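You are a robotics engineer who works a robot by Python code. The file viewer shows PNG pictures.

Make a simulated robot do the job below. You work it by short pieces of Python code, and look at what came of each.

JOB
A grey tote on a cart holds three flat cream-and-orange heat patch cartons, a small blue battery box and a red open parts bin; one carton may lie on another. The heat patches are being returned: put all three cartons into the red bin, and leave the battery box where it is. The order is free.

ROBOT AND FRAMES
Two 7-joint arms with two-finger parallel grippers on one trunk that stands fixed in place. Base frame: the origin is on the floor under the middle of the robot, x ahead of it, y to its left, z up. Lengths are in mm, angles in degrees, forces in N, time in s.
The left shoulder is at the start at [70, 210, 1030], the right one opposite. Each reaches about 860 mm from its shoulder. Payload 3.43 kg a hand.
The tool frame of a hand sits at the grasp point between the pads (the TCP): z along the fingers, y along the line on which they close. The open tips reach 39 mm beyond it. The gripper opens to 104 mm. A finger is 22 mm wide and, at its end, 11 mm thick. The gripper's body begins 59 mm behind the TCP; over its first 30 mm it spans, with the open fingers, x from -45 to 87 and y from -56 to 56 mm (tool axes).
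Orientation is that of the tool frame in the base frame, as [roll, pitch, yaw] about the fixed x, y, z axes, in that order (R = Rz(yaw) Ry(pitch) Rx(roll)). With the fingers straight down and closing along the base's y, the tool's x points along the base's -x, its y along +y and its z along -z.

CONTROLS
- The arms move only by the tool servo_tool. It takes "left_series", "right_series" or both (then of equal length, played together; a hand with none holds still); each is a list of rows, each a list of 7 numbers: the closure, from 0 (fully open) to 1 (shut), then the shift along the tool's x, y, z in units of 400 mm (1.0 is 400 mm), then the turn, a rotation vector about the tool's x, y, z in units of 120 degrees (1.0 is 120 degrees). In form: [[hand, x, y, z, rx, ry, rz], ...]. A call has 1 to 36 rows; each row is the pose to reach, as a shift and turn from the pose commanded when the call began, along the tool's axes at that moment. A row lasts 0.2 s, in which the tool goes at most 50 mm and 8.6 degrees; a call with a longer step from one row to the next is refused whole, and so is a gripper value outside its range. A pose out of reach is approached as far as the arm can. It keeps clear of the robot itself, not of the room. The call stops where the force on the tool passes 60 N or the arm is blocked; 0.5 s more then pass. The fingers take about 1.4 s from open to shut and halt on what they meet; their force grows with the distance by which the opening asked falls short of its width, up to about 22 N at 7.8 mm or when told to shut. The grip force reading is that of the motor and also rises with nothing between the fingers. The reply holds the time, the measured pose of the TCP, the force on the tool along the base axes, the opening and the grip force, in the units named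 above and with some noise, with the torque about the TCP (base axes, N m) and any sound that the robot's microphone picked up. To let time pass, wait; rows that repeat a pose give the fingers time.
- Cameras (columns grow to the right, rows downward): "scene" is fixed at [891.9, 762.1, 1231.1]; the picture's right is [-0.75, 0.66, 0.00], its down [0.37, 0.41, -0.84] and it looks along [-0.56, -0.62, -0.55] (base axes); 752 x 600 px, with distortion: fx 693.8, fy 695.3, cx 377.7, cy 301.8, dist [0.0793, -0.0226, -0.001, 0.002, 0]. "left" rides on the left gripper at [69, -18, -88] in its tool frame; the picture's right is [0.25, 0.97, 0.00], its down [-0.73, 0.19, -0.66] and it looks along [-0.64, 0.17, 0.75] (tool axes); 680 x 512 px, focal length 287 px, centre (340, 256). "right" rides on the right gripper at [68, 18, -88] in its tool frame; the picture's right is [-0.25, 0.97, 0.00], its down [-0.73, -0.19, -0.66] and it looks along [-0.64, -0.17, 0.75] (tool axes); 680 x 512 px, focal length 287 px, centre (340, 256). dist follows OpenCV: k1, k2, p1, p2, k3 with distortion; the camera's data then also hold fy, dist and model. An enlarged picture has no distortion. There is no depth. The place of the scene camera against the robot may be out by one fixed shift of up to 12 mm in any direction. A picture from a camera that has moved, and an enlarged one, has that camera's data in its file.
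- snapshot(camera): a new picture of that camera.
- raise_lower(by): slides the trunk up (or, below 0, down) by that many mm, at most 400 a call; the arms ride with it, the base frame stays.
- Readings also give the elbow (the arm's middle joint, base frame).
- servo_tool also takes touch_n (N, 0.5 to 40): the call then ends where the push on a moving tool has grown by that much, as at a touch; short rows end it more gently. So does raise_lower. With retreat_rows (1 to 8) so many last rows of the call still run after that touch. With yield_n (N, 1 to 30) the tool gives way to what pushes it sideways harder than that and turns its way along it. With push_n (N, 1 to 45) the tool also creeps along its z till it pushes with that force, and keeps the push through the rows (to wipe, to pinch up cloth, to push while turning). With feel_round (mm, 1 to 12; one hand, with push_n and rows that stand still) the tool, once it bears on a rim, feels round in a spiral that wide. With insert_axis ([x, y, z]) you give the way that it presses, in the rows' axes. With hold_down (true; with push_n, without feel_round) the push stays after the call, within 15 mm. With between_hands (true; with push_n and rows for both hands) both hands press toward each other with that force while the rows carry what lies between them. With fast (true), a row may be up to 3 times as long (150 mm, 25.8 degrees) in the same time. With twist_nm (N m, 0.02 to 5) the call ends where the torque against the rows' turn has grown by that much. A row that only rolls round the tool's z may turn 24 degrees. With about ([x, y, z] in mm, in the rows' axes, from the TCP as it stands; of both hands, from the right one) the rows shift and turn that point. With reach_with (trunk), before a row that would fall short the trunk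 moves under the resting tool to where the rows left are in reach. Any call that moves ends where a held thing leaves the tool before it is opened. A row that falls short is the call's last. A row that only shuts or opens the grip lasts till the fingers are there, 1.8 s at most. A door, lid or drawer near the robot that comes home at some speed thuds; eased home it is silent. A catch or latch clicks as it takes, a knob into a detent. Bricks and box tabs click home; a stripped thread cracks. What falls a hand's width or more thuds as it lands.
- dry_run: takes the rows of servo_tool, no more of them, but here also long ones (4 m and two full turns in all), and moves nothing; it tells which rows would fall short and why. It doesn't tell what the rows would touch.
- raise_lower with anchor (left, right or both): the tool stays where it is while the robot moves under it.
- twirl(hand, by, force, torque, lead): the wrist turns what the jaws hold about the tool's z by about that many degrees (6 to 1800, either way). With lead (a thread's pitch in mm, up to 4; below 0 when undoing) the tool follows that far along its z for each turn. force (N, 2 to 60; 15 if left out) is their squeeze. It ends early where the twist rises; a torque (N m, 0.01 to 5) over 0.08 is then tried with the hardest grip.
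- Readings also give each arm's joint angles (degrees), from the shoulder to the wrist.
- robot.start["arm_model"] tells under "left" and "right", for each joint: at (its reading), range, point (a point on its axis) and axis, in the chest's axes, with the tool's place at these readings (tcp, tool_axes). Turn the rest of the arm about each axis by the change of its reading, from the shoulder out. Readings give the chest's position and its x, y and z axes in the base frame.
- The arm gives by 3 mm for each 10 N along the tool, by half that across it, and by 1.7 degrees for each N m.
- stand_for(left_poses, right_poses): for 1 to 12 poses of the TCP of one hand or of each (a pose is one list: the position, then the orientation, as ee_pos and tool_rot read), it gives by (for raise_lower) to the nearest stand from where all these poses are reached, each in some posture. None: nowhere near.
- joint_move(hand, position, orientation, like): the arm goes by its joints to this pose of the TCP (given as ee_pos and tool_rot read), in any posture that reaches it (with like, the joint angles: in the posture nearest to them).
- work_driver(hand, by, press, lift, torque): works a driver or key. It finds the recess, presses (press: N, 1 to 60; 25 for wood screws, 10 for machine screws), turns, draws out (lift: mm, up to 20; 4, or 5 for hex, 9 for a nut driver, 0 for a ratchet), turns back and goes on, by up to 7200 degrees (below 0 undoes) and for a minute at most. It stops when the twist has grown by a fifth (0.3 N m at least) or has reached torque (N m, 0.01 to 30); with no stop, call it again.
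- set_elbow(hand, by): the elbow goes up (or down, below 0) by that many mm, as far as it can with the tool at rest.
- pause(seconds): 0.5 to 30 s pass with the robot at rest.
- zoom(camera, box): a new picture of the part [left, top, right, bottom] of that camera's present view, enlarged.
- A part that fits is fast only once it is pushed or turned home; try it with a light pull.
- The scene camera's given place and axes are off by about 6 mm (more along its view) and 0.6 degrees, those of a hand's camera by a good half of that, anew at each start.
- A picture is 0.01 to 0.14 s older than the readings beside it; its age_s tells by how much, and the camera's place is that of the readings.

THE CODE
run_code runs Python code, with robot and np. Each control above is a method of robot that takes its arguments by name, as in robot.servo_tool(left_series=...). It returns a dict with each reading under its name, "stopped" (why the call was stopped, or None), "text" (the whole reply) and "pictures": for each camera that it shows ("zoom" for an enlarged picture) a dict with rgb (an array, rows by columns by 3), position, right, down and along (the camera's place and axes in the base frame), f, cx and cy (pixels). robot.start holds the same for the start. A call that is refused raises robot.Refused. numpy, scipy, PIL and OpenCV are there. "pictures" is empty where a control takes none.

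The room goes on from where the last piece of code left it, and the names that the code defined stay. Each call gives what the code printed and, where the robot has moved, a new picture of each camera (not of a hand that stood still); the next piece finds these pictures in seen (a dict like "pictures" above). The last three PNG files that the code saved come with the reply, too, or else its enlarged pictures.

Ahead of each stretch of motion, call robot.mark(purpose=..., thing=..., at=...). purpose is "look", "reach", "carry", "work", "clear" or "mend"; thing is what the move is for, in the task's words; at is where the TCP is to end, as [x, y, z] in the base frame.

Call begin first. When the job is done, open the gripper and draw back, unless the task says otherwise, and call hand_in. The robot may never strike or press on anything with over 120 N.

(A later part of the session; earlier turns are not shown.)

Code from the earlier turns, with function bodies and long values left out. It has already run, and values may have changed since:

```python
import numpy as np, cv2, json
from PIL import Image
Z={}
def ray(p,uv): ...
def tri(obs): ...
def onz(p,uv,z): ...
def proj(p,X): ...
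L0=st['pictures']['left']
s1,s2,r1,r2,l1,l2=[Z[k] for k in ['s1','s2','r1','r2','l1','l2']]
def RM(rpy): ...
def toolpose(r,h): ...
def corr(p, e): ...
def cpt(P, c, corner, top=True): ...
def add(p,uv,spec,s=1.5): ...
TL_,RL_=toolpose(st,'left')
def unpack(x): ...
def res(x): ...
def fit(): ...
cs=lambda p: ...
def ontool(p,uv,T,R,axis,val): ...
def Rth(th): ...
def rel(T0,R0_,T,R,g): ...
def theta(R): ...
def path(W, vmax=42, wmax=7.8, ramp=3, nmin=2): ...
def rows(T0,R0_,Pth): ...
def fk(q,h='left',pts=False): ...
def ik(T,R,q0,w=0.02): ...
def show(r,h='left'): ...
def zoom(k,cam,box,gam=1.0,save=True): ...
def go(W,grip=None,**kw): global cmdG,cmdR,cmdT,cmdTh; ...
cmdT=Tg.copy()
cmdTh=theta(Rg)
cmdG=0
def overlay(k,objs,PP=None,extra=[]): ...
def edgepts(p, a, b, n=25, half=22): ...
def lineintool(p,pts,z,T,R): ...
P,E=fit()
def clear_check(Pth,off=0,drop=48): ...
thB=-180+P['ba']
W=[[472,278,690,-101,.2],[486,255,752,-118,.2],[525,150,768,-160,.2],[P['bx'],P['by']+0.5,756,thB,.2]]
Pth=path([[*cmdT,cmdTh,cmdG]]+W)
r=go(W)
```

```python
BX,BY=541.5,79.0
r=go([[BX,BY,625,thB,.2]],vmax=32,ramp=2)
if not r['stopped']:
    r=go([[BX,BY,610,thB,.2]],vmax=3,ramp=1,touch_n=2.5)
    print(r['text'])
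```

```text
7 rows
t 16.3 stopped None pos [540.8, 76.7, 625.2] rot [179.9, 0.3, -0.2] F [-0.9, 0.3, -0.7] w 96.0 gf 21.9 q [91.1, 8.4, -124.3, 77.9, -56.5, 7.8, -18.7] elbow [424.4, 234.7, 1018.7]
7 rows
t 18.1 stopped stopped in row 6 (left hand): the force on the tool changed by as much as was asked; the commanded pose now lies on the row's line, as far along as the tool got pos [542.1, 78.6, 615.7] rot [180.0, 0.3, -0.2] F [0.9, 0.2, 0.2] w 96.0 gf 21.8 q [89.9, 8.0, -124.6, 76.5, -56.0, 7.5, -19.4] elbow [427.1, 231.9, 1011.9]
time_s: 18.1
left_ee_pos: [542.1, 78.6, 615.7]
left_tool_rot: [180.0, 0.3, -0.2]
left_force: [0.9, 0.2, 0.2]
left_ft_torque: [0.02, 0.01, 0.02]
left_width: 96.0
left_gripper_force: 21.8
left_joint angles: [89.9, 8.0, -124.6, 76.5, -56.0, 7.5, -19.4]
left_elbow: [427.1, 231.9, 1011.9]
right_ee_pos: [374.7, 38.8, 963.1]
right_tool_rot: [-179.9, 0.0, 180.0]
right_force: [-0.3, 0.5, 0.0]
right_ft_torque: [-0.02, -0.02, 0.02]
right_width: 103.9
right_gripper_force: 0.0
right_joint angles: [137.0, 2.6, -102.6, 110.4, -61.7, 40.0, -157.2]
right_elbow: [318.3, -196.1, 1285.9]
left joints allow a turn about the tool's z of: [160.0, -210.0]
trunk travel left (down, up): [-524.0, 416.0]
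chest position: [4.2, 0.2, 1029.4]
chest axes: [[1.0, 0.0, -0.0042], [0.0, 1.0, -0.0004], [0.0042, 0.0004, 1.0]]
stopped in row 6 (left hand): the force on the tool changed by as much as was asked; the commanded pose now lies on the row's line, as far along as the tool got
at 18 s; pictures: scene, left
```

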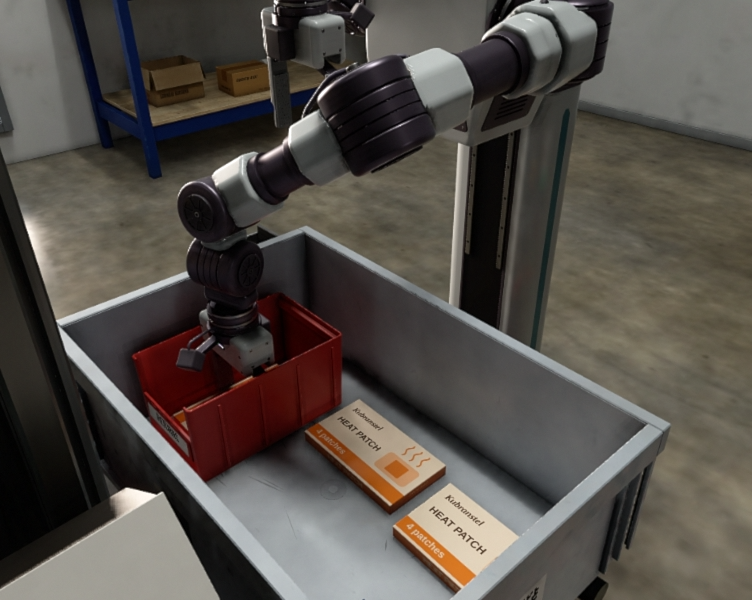

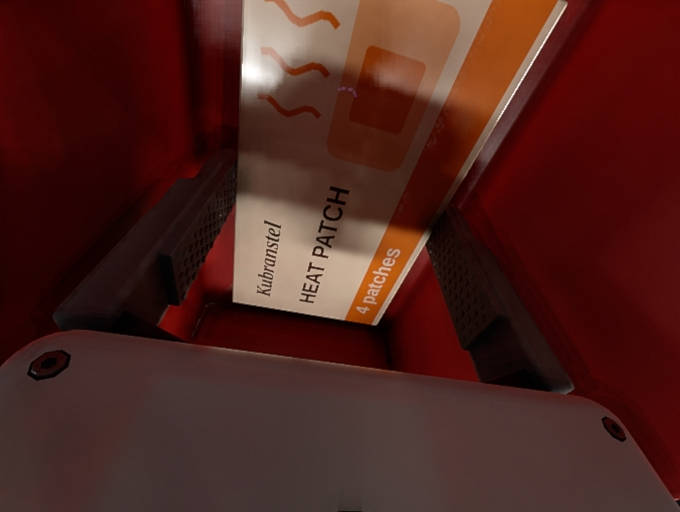

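```python
cmdT=np.array([BX,BY,615.7]);cmdTh=thB;cmdR=Rth(thB)
robot.mark(purpose='clear',thing='top heat patch carton',at=[BX,BY,735])
r=go([],post=[[*cmdT,cmdTh,0]])
th2=-90+P['Ba']
W=[[BX,BY,735,thB,0],[522,140,762,-155,0],[478,238,738,-105,0],[P['Bx'],P['By'],685,th2,0],[P['Bx'],P['By'],642,th2,0]]
Pth=path([[*cmdT,cmdTh,0]]+W);print(Pth.round(0))
if r['left_width']>102:
    robot.mark(purpose='reach',thing='second heat patch carton',at=[463,258.5,612])
    r=go(W)
```

```text
1 rows
t 18.9 stopped None pos [542.1, 77.0, 615.3] rot [180.0, 0.2, -0.3] F [0.3, -0.1, -0.4] w 104.1 gf 0.1 q [89.9, 7.9, -124.6, 76.3, -56.1, 7.6, -19.4] elbow [427.1, 231.9, 1011.9]
[[ 542.   79.  623. -180.    0.]
 [ 542.   79.  643. -180.    0.]
 [ 542.   79.  677. -180.    0.]
 [ 542.   79.  719. -180.    0.]
 [ 538.   89.  748. -176.    0.]
 [ 533.  108.  756. -169.    0.]
 [ 527.  126.  761. -161.    0.]
 [ 521.  144.  762. -153.    0.]
 [ 514.  160.  761. -146.    0.]
 [ 508.  176.  759. -138.    0.]
 [ 501.  192.  756. -130.    0.]
 [ 495.  207.  752. -123.    0.]
 [ 488.  221.  747. -115.    0.]
 [ 480.  234.  740. -108.    0.]
 [ 473.  246.  729. -100.    0.]
 [ 465.  256.  703.  -92.    0.]
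 [ 463.  259.  669.  -90.    0.]
 [ 463.  259.  649.  -90.    0.]
 [ 463.  259.  642.  -90.    0.]]
19 rows
t 23.1 stopped None pos [463.9, 259.1, 643.2] rot [180.0, -0.1, 89.7] F [-0.3, 0.4, -0.4] w 104.1 gf 0.1 q [90.1, 42.3, -115.8, 104.4, -64.9, -6.5, 60.5] elbow [350.1, 427.5, 1016.6]
at 23 s; pictures: scene, left
```

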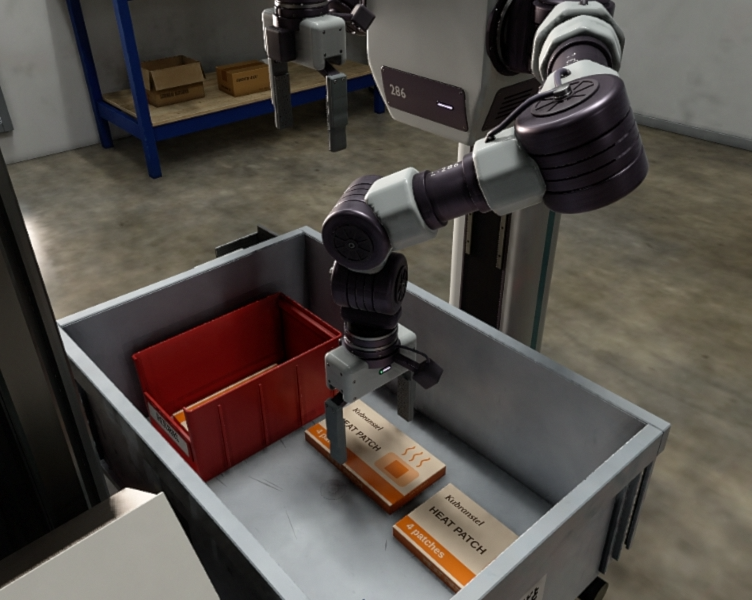

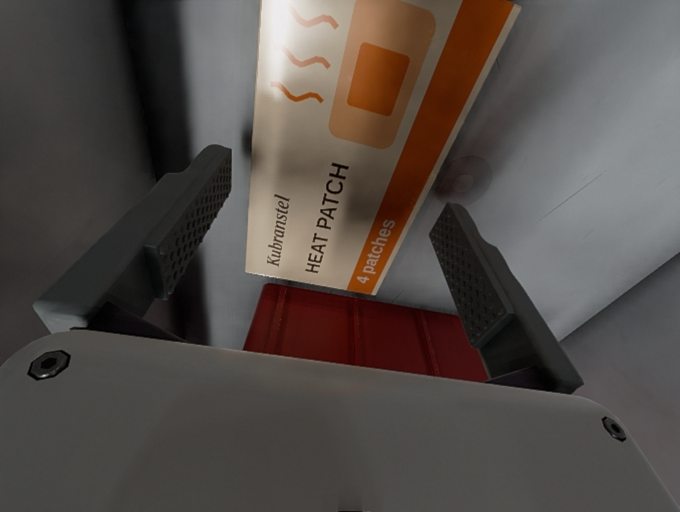

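```python
T,R=toolpose(r,'left')
zoom('o1','left',[200,0,540,300])
def carton_in_tool(k,c,T,R,z):
    p=Z[k];out=[]
    for a,b in [('TL','TR'),('BL','BR')]:
        A_,B_=cpt(P,c,a),cpt(P,c,b)
        ua=proj(cs(p),A_+(B_-A_)*.03);ub=proj(cs(p),A_+(B_-A_)*.8)
        pts=edgepts(p,ua,ub,n=40,half=14);out.append(lineintool(p,pts,z,T,R))
        im=np.array(Image.open(k+'.png'))
        for q in pts: cv2.circle(im,tuple(int(round(v)) for v in q),1,(0,255,0),-1)
        Image.fromarray(im).save(k+'.png')
    return out
for z in (581,582.5,584): print(z,carton_in_tool('o1','B',T,R,z))
# bias check with the held first carton (picture b1/b2)
print('held', )
Tb,Rb=np.array([542.1,80.0,755.3]),RM([180,0.2,-0.4])
for dz in (29,30.5,32):
    print(dz,lineintool(Z['b1'],edgepts(Z['b1'],(360,5),(346,490),half=8),755.3-dz,Tb,Rb),lineintool(Z['b2'],edgepts(Z['b2'],(503,10),(212,495),half=8),755.3-dz,Tb,Rb))
```

```text
581 [(np.float64(-47.63), np.float64(0.09)), (np.float64(51.51), np.float64(-0.13))]
582.5 [(np.float64(-47.33), np.float64(0.09)), (np.float64(50.82), np.float64(-0.13))]
584 [(np.float64(-47.03), np.float64(0.09)), (np.float64(50.12), np.float64(-0.12))]
held
29 (np.float64(-45.43), np.float64(0.52)) (np.float64(49.94), np.float64(0.33))
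30.5 (np.float64(-45.82), np.float64(0.51)) (np.float64(50.76), np.float64(0.33))
32 (np.float64(-46.11), np.float64(0.52)) (np.float64(51.66), np.float64(0.34))
at 23 s; pictures: o1.png
```

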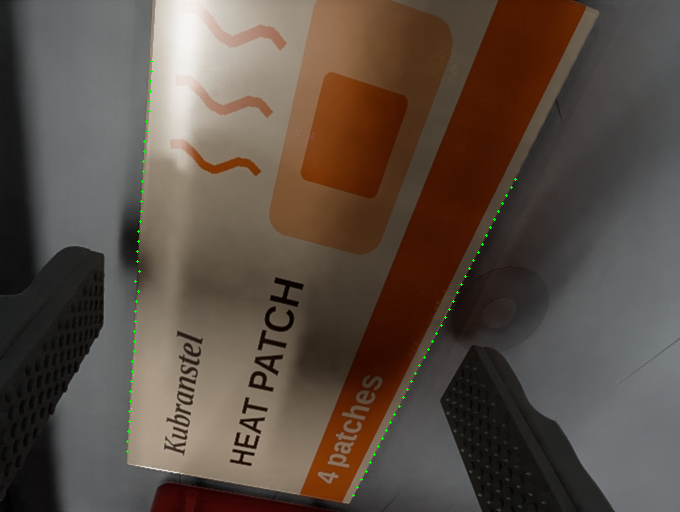

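```python
def camR(p):
    C=np.array([p['right'],p['down'],p['along']]).T;U,_,Vt=np.linalg.svd(C);return U@Vt
M_R=RL_.T@camR(L0);M_t=RL_.T@(L0['position']-TL_);print(M_t)
def tool_of(p):
    R=camR(p)@M_R.T;return p['position']-R@M_t,R
for k in ['b1','b2','n1','o1']: print(k,tool_of(Z[k])[0].round(1))
Tb,Rb=tool_of(Z['b1']);Tb2,Rb2=tool_of(Z['b2'])
for dz in (29,30.5,32):
    print(dz,lineintool(Z['b1'],edgepts(Z['b1'],(360,5),(346,490),half=8),Tb[2]-dz,Tb,Rb),lineintool(Z['b2'],edgepts(Z['b2'],(503,10),(212,495),half=8),Tb2[2]-dz,Tb2,Rb2))
T,R=tool_of(Z['o1'])
for z in (581,582.5,584): print(z,carton_in_tool('o1','B',T,R,z))
print(robot.snapshot(camera='left')['text'])
```

```text
[ 68.05383454 -17.75370409 -88.05050593]
b1 [543.3  77.7 755.3]
b2 [543.3  77.7 755.3]
n1 [471.1 276.9 660.4]
o1 [464.8 259.2 641.9]
29 (np.float64(-47.72), np.float64(0.76)) (np.float64(47.68), np.float64(0.56))
30.5 (np.float64(-48.11), np.float64(0.75)) (np.float64(48.51), np.float64(0.57))
32 (np.float64(-48.42), np.float64(0.74)) (np.float64(49.38), np.float64(0.57))
581 [(np.float64(-48.58), np.float64(0.3)), (np.float64(50.55), np.float64(0.09))]
582.5 [(np.float64(-48.28), np.float64(0.3)), (np.float64(49.86), np.float64(0.09))]
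584 [(np.float64(-47.98), np.float64(0.31)), (np.float64(49.16), np.float64(0.09))]
taken
at 23 s; pictures: o1.png
```

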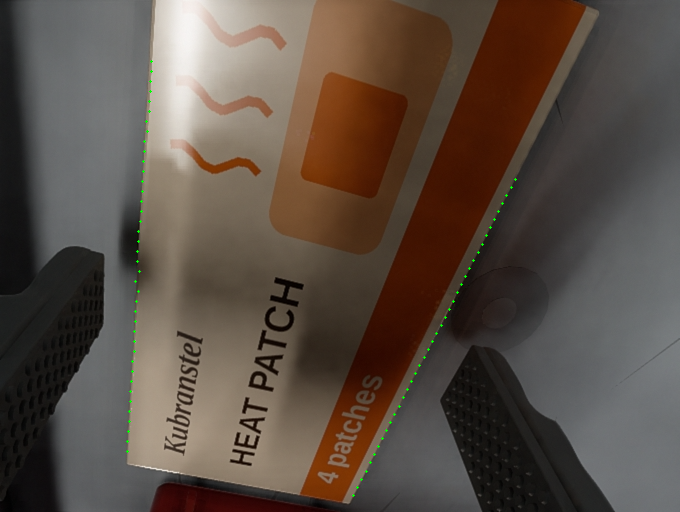

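```python
G=cmdT+cmdR@np.array([0,0.3,0]);G[2]=613
robot.mark(purpose='reach',thing='second heat patch carton',at=G.round(1).tolist())
r=go([[*G,cmdTh,0]],vmax=12,ramp=1,touch_n=5)
if not r['stopped']:
    r=go([],post=[[*cmdT,cmdTh,0.2]])
```

```text
4 rows
t 24.8 stopped None pos [463.0, 260.2, 611.7] rot [180.0, -0.1, 89.7] F [-0.5, 0.0, 1.0] w 104.1 gf 0.1 q [86.4, 40.7, -117.9, 100.6, -60.7, -8.2, 58.2] elbow [355.9, 415.8, 1003.4]
1 rows
t 25.5 stopped None pos [463.6, 259.0, 613.4] rot [-179.9, -0.1, 89.7] F [0.7, 1.2, 0.3] w 96.1 gf 21.5 q [86.5, 40.7, -117.9, 100.6, -60.8, -8.1, 58.2] elbow [355.9, 415.8, 1003.4]
at 26 s; pictures: scene, left
```

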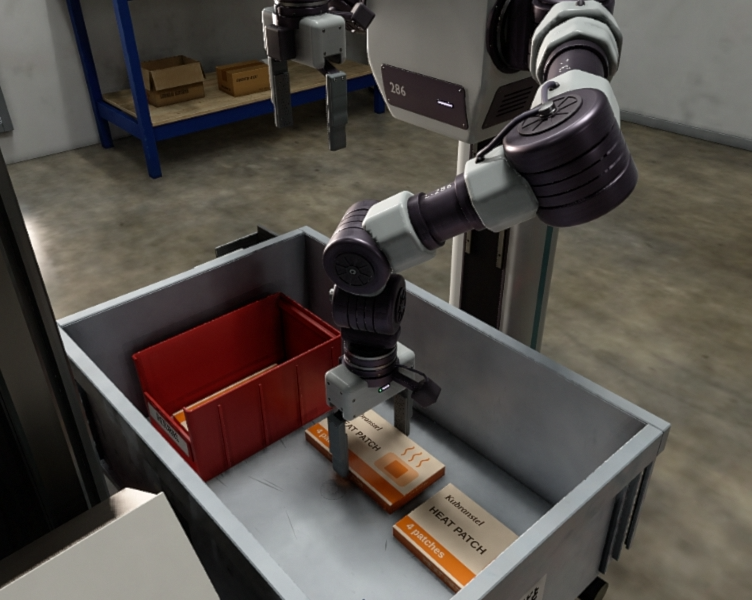

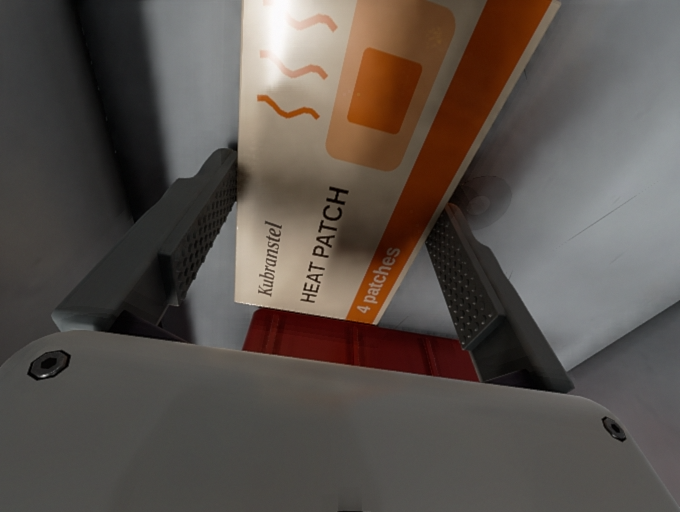

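```python
W=[[cmdT[0]+1,cmdT[1]+2,725,cmdTh,.2],[474,248,765,-102,.2],[518,150,778,-152,.2],[BX,BY,752,thB,.2],[BX,BY,642,thB,.2]]
Pth=path([[*cmdT,cmdTh,cmdG]]+W,vmax=38);print(Pth.round(0),clear_check(Pth[:-5]))
robot.mark(purpose='carry',thing='second heat patch carton',at=[BX,BY,633])
r=go(W,vmax=38)
if not r['stopped'] and r['left_width']>94:
    r=go([[BX,BY,627,thB,.2]],vmax=3,ramp=1,touch_n=2.5)
```

```text
[[ 463.  259.  619.  -90.    0.]
 [ 463.  259.  638.  -90.    0.]
 [ 463.  260.  669.  -90.    0.]
 [ 464.  261.  706.  -90.    0.]
 [ 466.  258.  743.  -93.    0.]
 [ 473.  250.  763. -100.    0.]
 [ 479.  239.  768. -108.    0.]
 [ 486.  227.  772. -116.    0.]
 [ 493.  212.  774. -123.    0.]
 [ 500.  196.  776. -131.    0.]
 [ 506.  180.  777. -139.    0.]
 [ 513.  163.  778. -146.    0.]
 [ 520.  146.  778. -154.    0.]
 [ 526.  128.  776. -161.    0.]
 [ 532.  108.  771. -169.    0.]
 [ 538.   89.  763. -177.    0.]
 [ 542.   79.  735. -180.    0.]
 [ 542.   79.  698. -180.    0.]
 [ 542.   79.  667. -180.    0.]
 [ 542.   79.  648. -180.    0.]
 [ 542.   79.  642. -180.    0.]] 14.241393860794252
21 rows
t 30.1 stopped None pos [539.7, 80.1, 641.9] rot [179.7, -0.2, -0.1] F [-0.8, 0.2, -0.3] w 96.1 gf 21.8 q [93.1, 9.4, -123.4, 80.4, -57.6, 8.0, -17.6] elbow [425.3, 243.6, 1032.8]
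7 rows
t 31.8 stopped stopped in row 6 (left hand): the force on the tool changed by as much as was asked; the commanded pose now lies on the row's line, as far along as the tool got pos [541.8, 78.8, 633.9] rot [179.7, -0.2, 0.0] F [0.2, -0.9, -0.4] w 96.1 gf 21.6 q [92.1, 9.1, -123.7, 79.3, -57.1, 7.7, -18.2] elbow [425.3, 240.9, 1025.1]
at 32 s; pictures: scene, left
```

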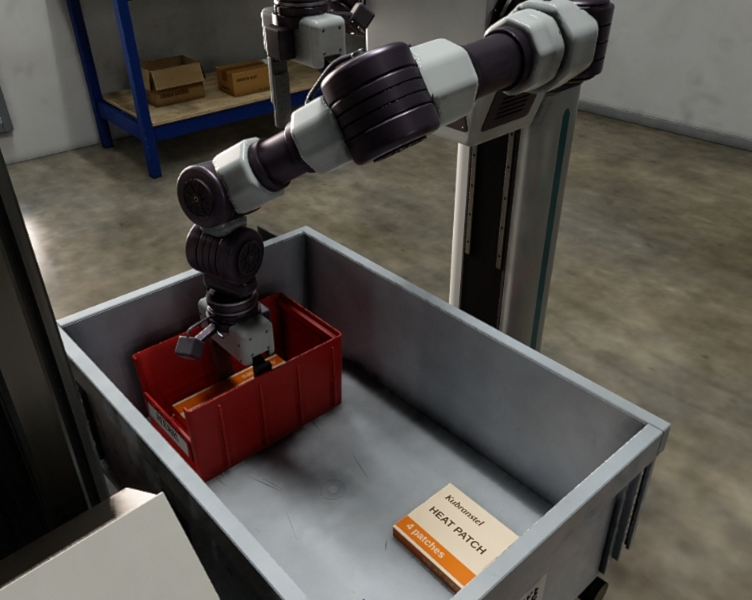

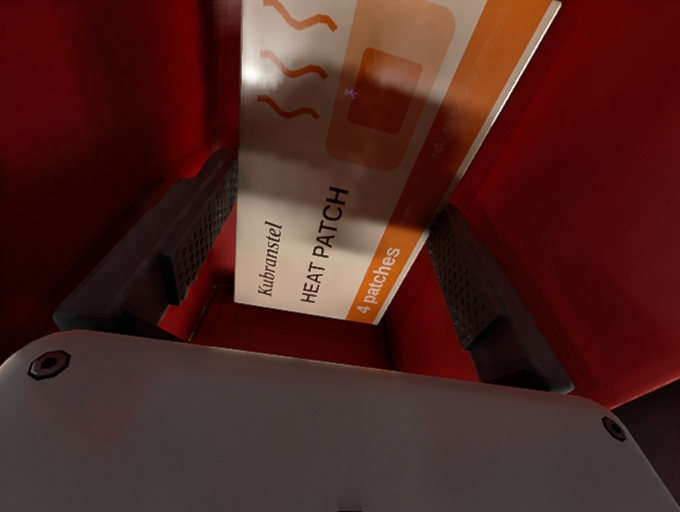

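```python
cmdT=np.array([BX,BY,633.7]);cmdTh=thB;cmdR=Rth(thB)
robot.mark(purpose='clear',thing='second heat patch carton',at=[BX,BY,735])
r=go([],post=[[*cmdT,cmdTh,0]])
th3=-90+P['Ca'];CX,CY=P['Cx']+0.5,P['Cy']-20
W=[[BX,BY,735,thB,0],[532,150,765,-162,0],[492,370,738,-108,0],[CX,CY,690,th3,0],[CX,CY,642,th3,0]]
Pth=path([[*cmdT,cmdTh,0]]+W);print(Pth.round(0))
if r['left_width']>102:
    robot.mark(purpose='reach',thing='third heat patch carton',at=[round(CX),round(CY),613])
    r=go(W)
    zoom('p1','left',[200,0,540,300]);T,R=tool_of(Z['p1'])
    p=Z['p1']
    for z in (581,582.5,584):
        out=[]
        for a,b in [('TL','TR'),('BL','BR')]:
            A_,B_=cpt(P,'C',a),cpt(P,'C',b)
            pts=edgepts(p,proj(cs(p),A_+(B_-A_)*.03),proj(cs(p),A_+(B_-A_)*.7),n=40,half=14);out.append(lineintool(p,pts,z,T,R))
        print(z,T.round(1),out)
```

```text
1 rows
t 32.5 stopped None pos [542.1, 79.1, 634.0] rot [179.7, 0.0, -0.6] F [0.2, 0.2, 0.6] w 104.0 gf 0.0 q [92.1, 9.1, -123.8, 79.2, -57.0, 7.9, -18.8] elbow [425.3, 240.9, 1025.1]
[[ 542.   79.  640. -180.    0.]
 [ 542.   79.  661. -180.    0.]
 [ 542.   79.  694. -180.    0.]
 [ 542.   79.  735. -180.    0.]
 [ 538.  105.  756. -174.    0.]
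 [ 534.  134.  763. -166.    0.]
 [ 530.  163.  765. -159.    0.]
 [ 525.  194.  764. -151.    0.]
 [ 519.  225.  762. -144.    0.]
 [ 513.  256.  759. -136.    0.]
 [ 507.  287.  754. -129.    0.]
 [ 501.  318.  749. -121.    0.]
 [ 496.  348.  743. -114.    0.]
 [ 491.  377.  736. -106.    0.]
 [ 487.  404.  724.  -99.    0.]
 [ 483.  430.  702.  -91.    0.]
 [ 482.  434.  669.  -90.    0.]
 [ 482.  434.  649.  -90.    0.]
 [ 482.  434.  642.  -90.    0.]]
19 rows
t 36.6 stopped None pos [482.4, 434.7, 643.0] rot [-179.9, 0.1, 89.5] F [-0.9, 0.6, 0.1] w 104.0 gf 0.0 q [93.4, 56.5, -121.9, 85.5, -61.2, 3.9, 29.0] elbow [287.4, 488.0, 1023.9]
581 [483.  434.7 643.5] [(np.float64(-51.04), np.float64(0.05)), (np.float64(47.42), np.float64(-0.01))]
582.5 [483.  434.7 643.5] [(np.float64(-50.7), np.float64(0.08)), (np.float64(46.77), np.float64(0.01))]
584 [483.  434.7 643.5] [(np.float64(-50.35), np.float64(0.04)), (np.float64(46.11), np.float64(-0.01))]
at 37 s; pictures: scene, left, p1.png
```

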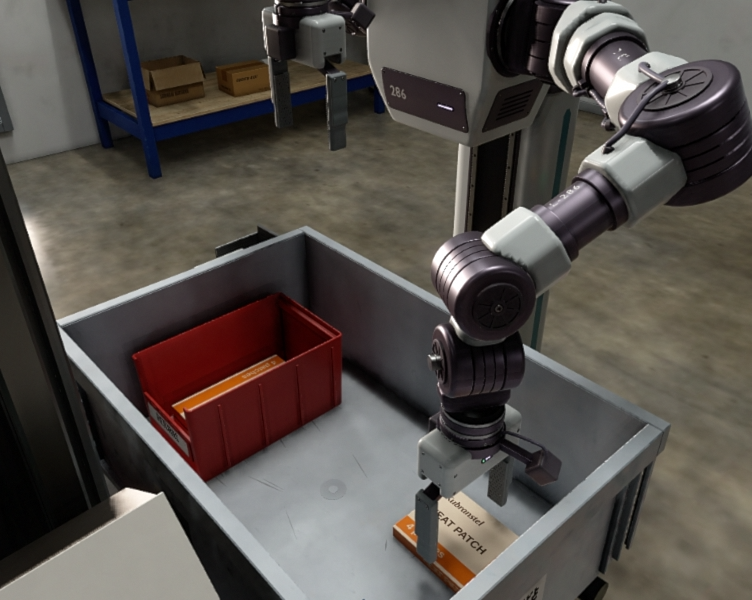

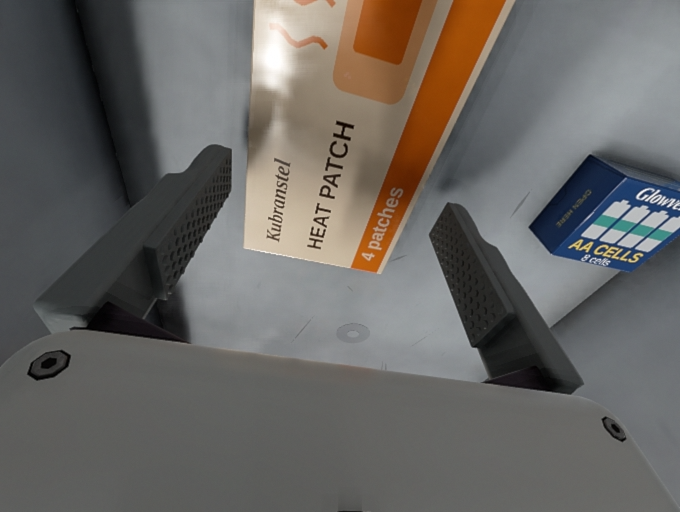

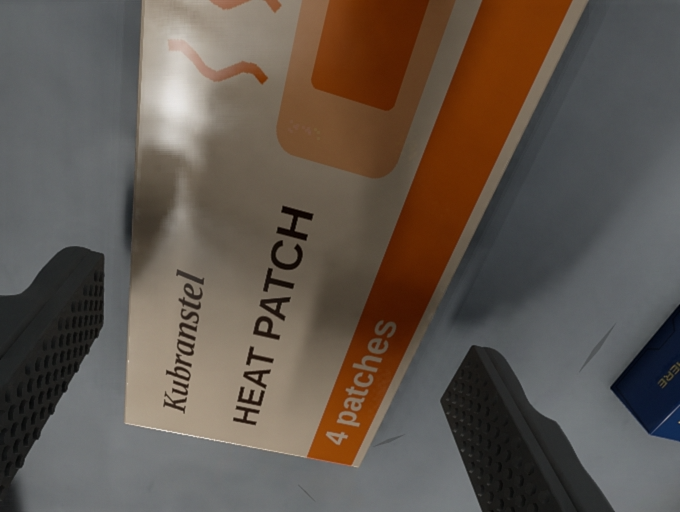

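```python
G=cmdT+cmdR@np.array([0,-2.2,0]);G[2]=612
robot.mark(purpose='reach',thing='third heat patch carton',at=G.round(1).tolist())
r=go([[G[0],G[1],632,cmdTh,0],[*G,cmdTh,0]],vmax=12,ramp=1,touch_n=5)
if not r['stopped']:
    r=go([],post=[[*cmdT,cmdTh,0.2]])
```

```text
4 rows
t 38.3 stopped None pos [481.0, 433.6, 611.9] rot [180.0, 0.1, 89.5] F [0.2, 0.1, -0.2] w 104.0 gf 0.1 q [90.6, 54.9, -124.7, 83.6, -55.9, 3.7, 29.3] elbow [296.3, 487.0, 1014.5]
1 rows
t 39.1 stopped None pos [481.2, 433.5, 611.5] rot [-179.9, 0.1, 89.5] F [-0.1, -0.2, 0.0] w 96.1 gf 22.2 q [90.5, 54.8, -124.7, 83.4, -55.9, 3.9, 29.3] elbow [295.6, 484.4, 1011.3]
at 39 s; pictures: scene, left
```

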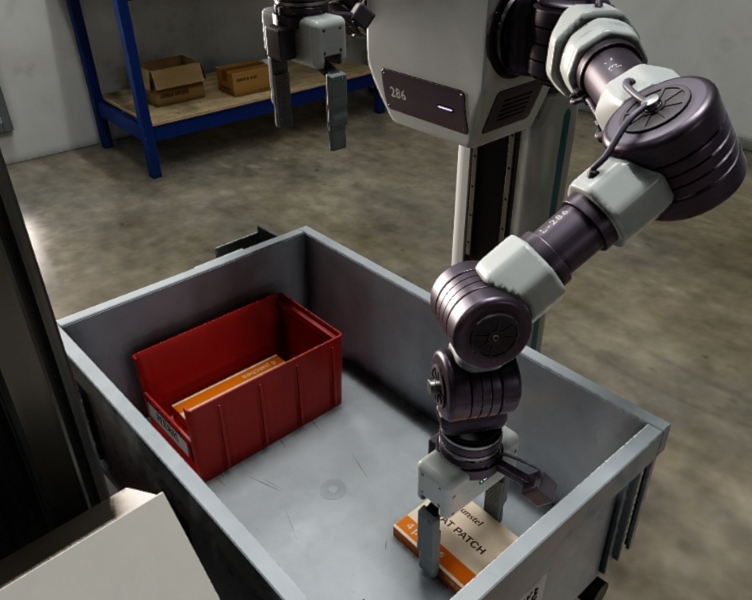

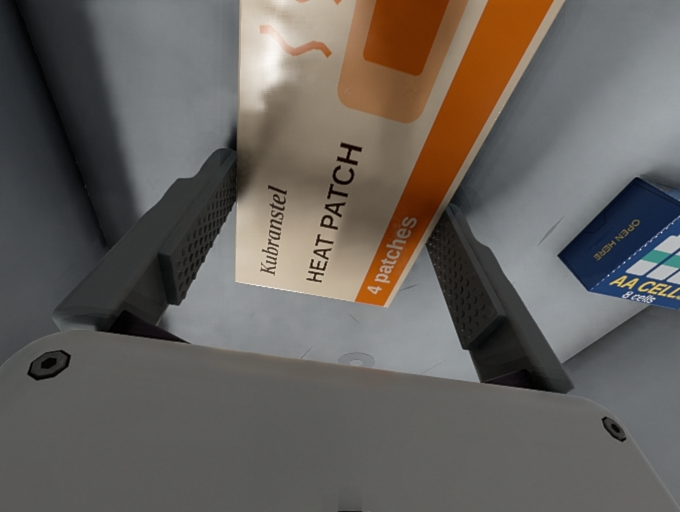

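```python
BX3=BX-20
W=[[481,418,672,-92,.2],[494,330,748,-118,.2],[513,170,772,-160,.2],[BX3,BY,756,thB,.2]]
Pth=path([[*cmdT,cmdTh,cmdG]]+W,vmax=38);print(Pth.round(0),clear_check(Pth,off=20))
print('max y of carton',max((p[:3]+Rth(p[3])@np.array([106,s,40]))[1] for p in Pth for s in(-49,49)))
robot.mark(purpose='carry',thing='third heat patch carton',at=[BX3,BY,650])
r=go(W,vmax=38)
```

```text
[[ 480.  433.  618.  -90.    0.]
 [ 480.  430.  636.  -91.    0.]
 [ 481.  421.  664.  -92.    0.]
 [ 483.  403.  695.  -95.    0.]
 [ 487.  379.  719. -103.    0.]
 [ 490.  356.  736. -110.    0.]
 [ 494.  332.  747. -118.    0.]
 [ 497.  305.  755. -125.    0.]
 [ 501.  278.  761. -132.    0.]
 [ 504.  250.  766. -140.    0.]
 [ 507.  222.  769. -147.    0.]
 [ 511.  192.  772. -155.    0.]
 [ 514.  162.  772. -162.    0.]
 [ 517.  130.  768. -169.    0.]
 [ 519.  102.  762. -176.    0.]
 [ 521.   85.  758. -179.    0.]
 [ 522.   79.  756. -180.    0.]] 21.38269354772287
max y of carton 539.4375719411591
17 rows
t 42.9 stopped None pos [521.4, 79.0, 755.4] rot [180.0, 0.2, -0.3] F [-0.3, -0.3, -0.4] w 96.1 gf 22.0 q [105.6, 13.6, -116.8, 93.6, -66.0, 13.6, -10.9] elbow [409.7, 266.7, 1112.0]
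at 43 s; pictures: scene, left
```

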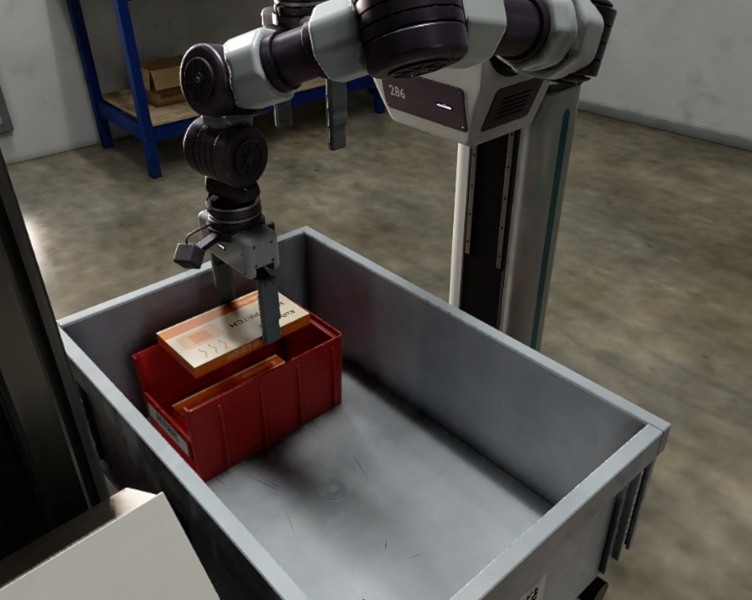

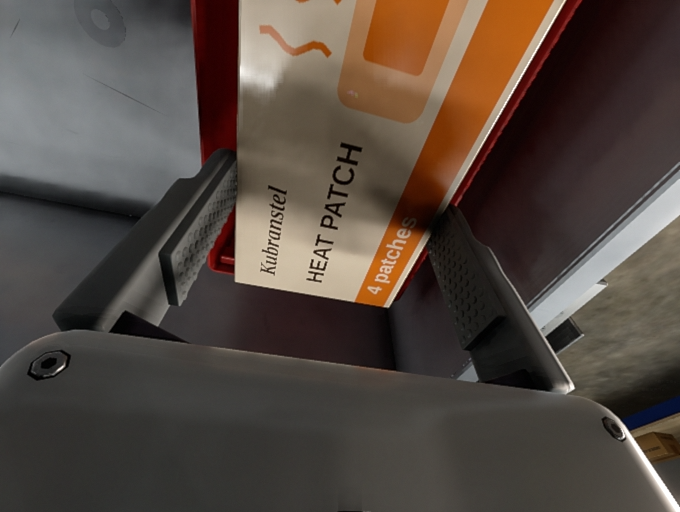

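```python
r=go([[BX3,BY,659,thB,.2]],vmax=32,ramp=2)
if not r['stopped']:
    r=go([[BX3,BY,644,thB,.2]],vmax=3,ramp=1,touch_n=2.5)
```

```text
6 rows
t 44.5 stopped None pos [522.0, 77.5, 658.4] rot [179.7, 0.1, -0.3] F [-0.2, -0.7, -1.1] w 96.1 gf 21.7 q [94.6, 11.5, -120.6, 86.8, -60.5, 6.0, -14.5] elbow [424.3, 255.6, 1040.5]
7 rows
t 46.3 stopped stopped in row 7 (left hand): the force on the tool changed by as much as was asked; the commanded pose now lies on the row's line, as far along as the tool got pos [522.8, 78.5, 649.6] rot [180.0, 0.0, -0.2] F [0.1, 0.6, -0.6] w 96.1 gf 21.5 q [93.4, 11.3, -120.9, 86.1, -59.9, 5.1, -14.9] elbow [425.6, 255.6, 1036.9]
at 46 s; pictures: scene, left
```

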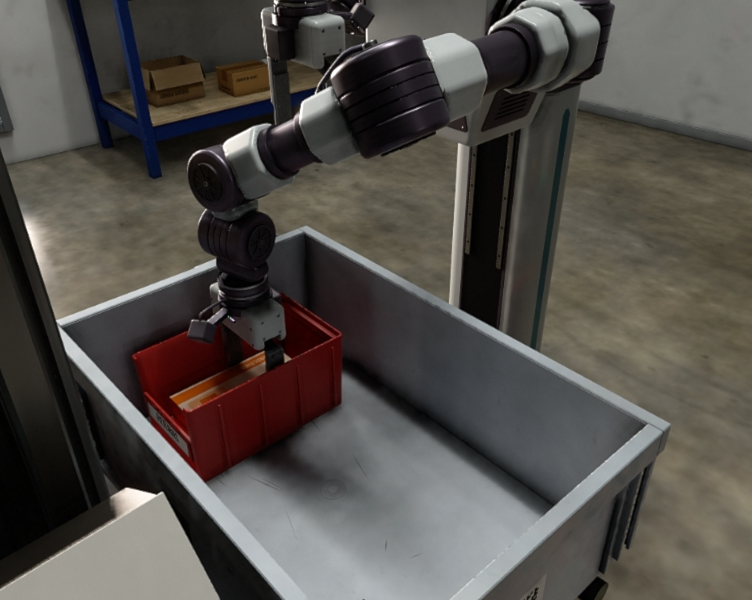

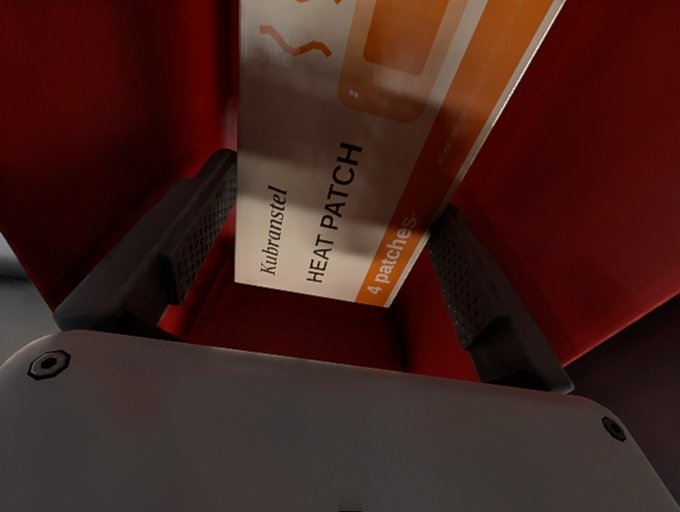

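```python
cmdT=np.array([BX3,BY,649.6]);cmdTh=thB;cmdR=Rth(thB)
W=[[BX3,BY,740,thB,0],[525,130,860,thB,0]]
d=robot.dry_run(left_series=rows(cmdT,cmdR,path([[*cmdT,cmdTh,0]]+W)))['text'];print(d)
robot.mark(purpose='clear',thing='third heat patch carton',at=[525,130,860])
r=go([],post=[[*cmdT,cmdTh,0]])
if r['left_width']>102 and 'every row' in d:
    r=go(W)
    zoom('f1','scene',[110,270,370,500],.8);zoom('f2','right',[300,40,660,290],.8)
    print('battery now',proj(Z['f2'],onz(r1,(558,387),592)).round(0),'bin corner',proj(Z['f1'],onz(s2,(640,167),685)).round(0))
```

```text
every row is in reach
1 rows
t 46.9 stopped None pos [522.8, 78.9, 649.6] rot [180.0, 0.0, -0.6] F [-0.1, 0.3, 0.2] w 104.1 gf 0.0 q [93.4, 11.2, -121.0, 85.9, -59.9, 5.3, -15.4] elbow [426.3, 252.4, 1036.2]
9 rows
t 49.1 stopped None pos [525.4, 129.5, 859.9] rot [179.9, 0.0, -0.7] F [-0.2, -0.7, 0.9] w 104.1 gf 0.0 q [119.0, 20.4, -116.9, 96.7, -70.7, 24.9, -16.5] elbow [378.4, 307.2, 1182.5]
battery now [625. 263.] bin corner [640. 167.]
at 49 s; pictures: scene, left, f1.png, f2.png
```

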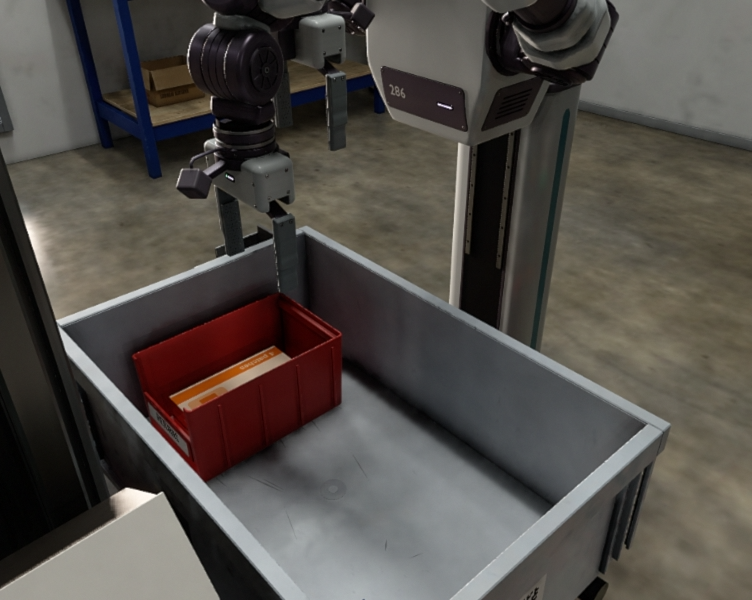

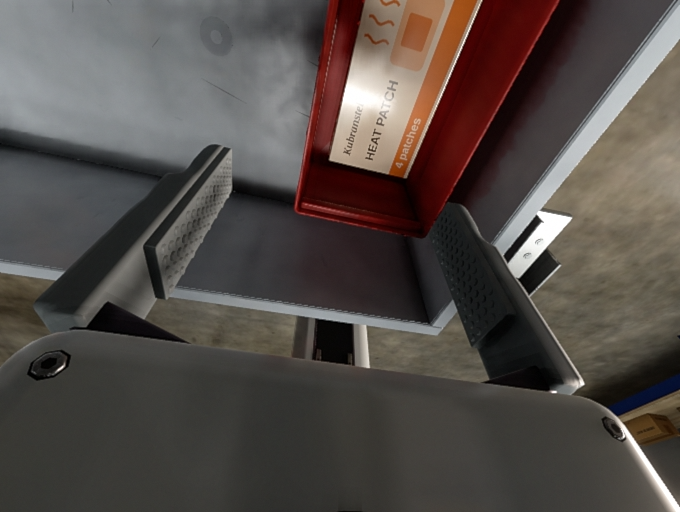

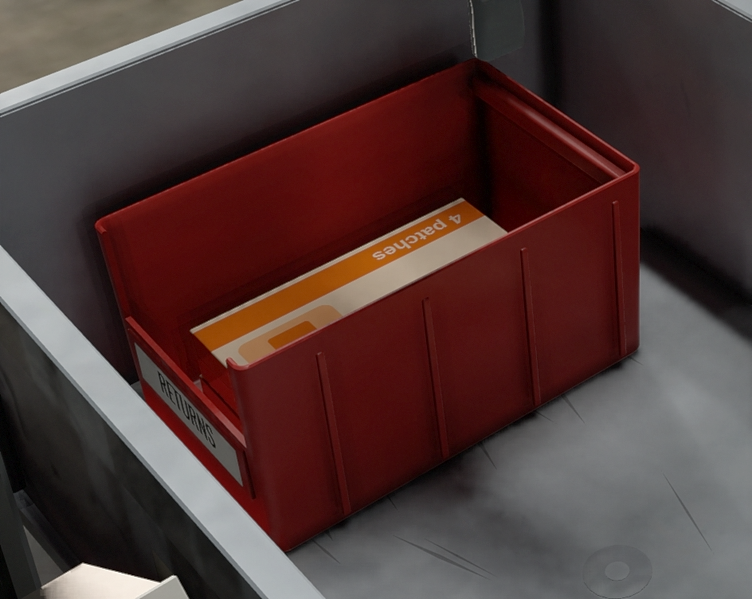

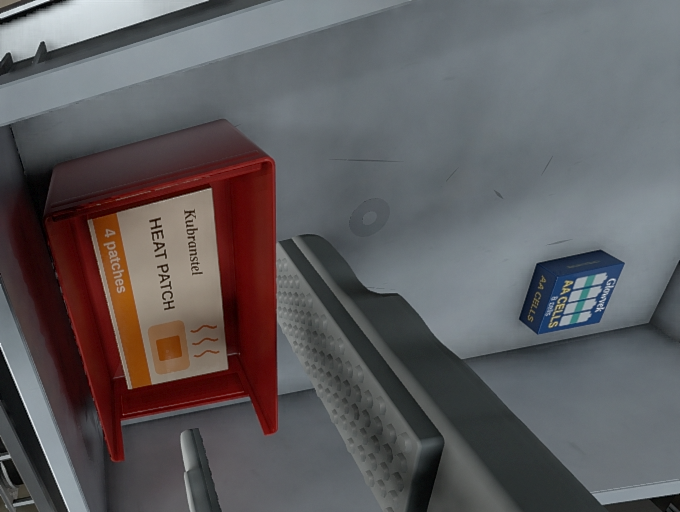

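Request:
hand_in()

```text
Handed in.
```

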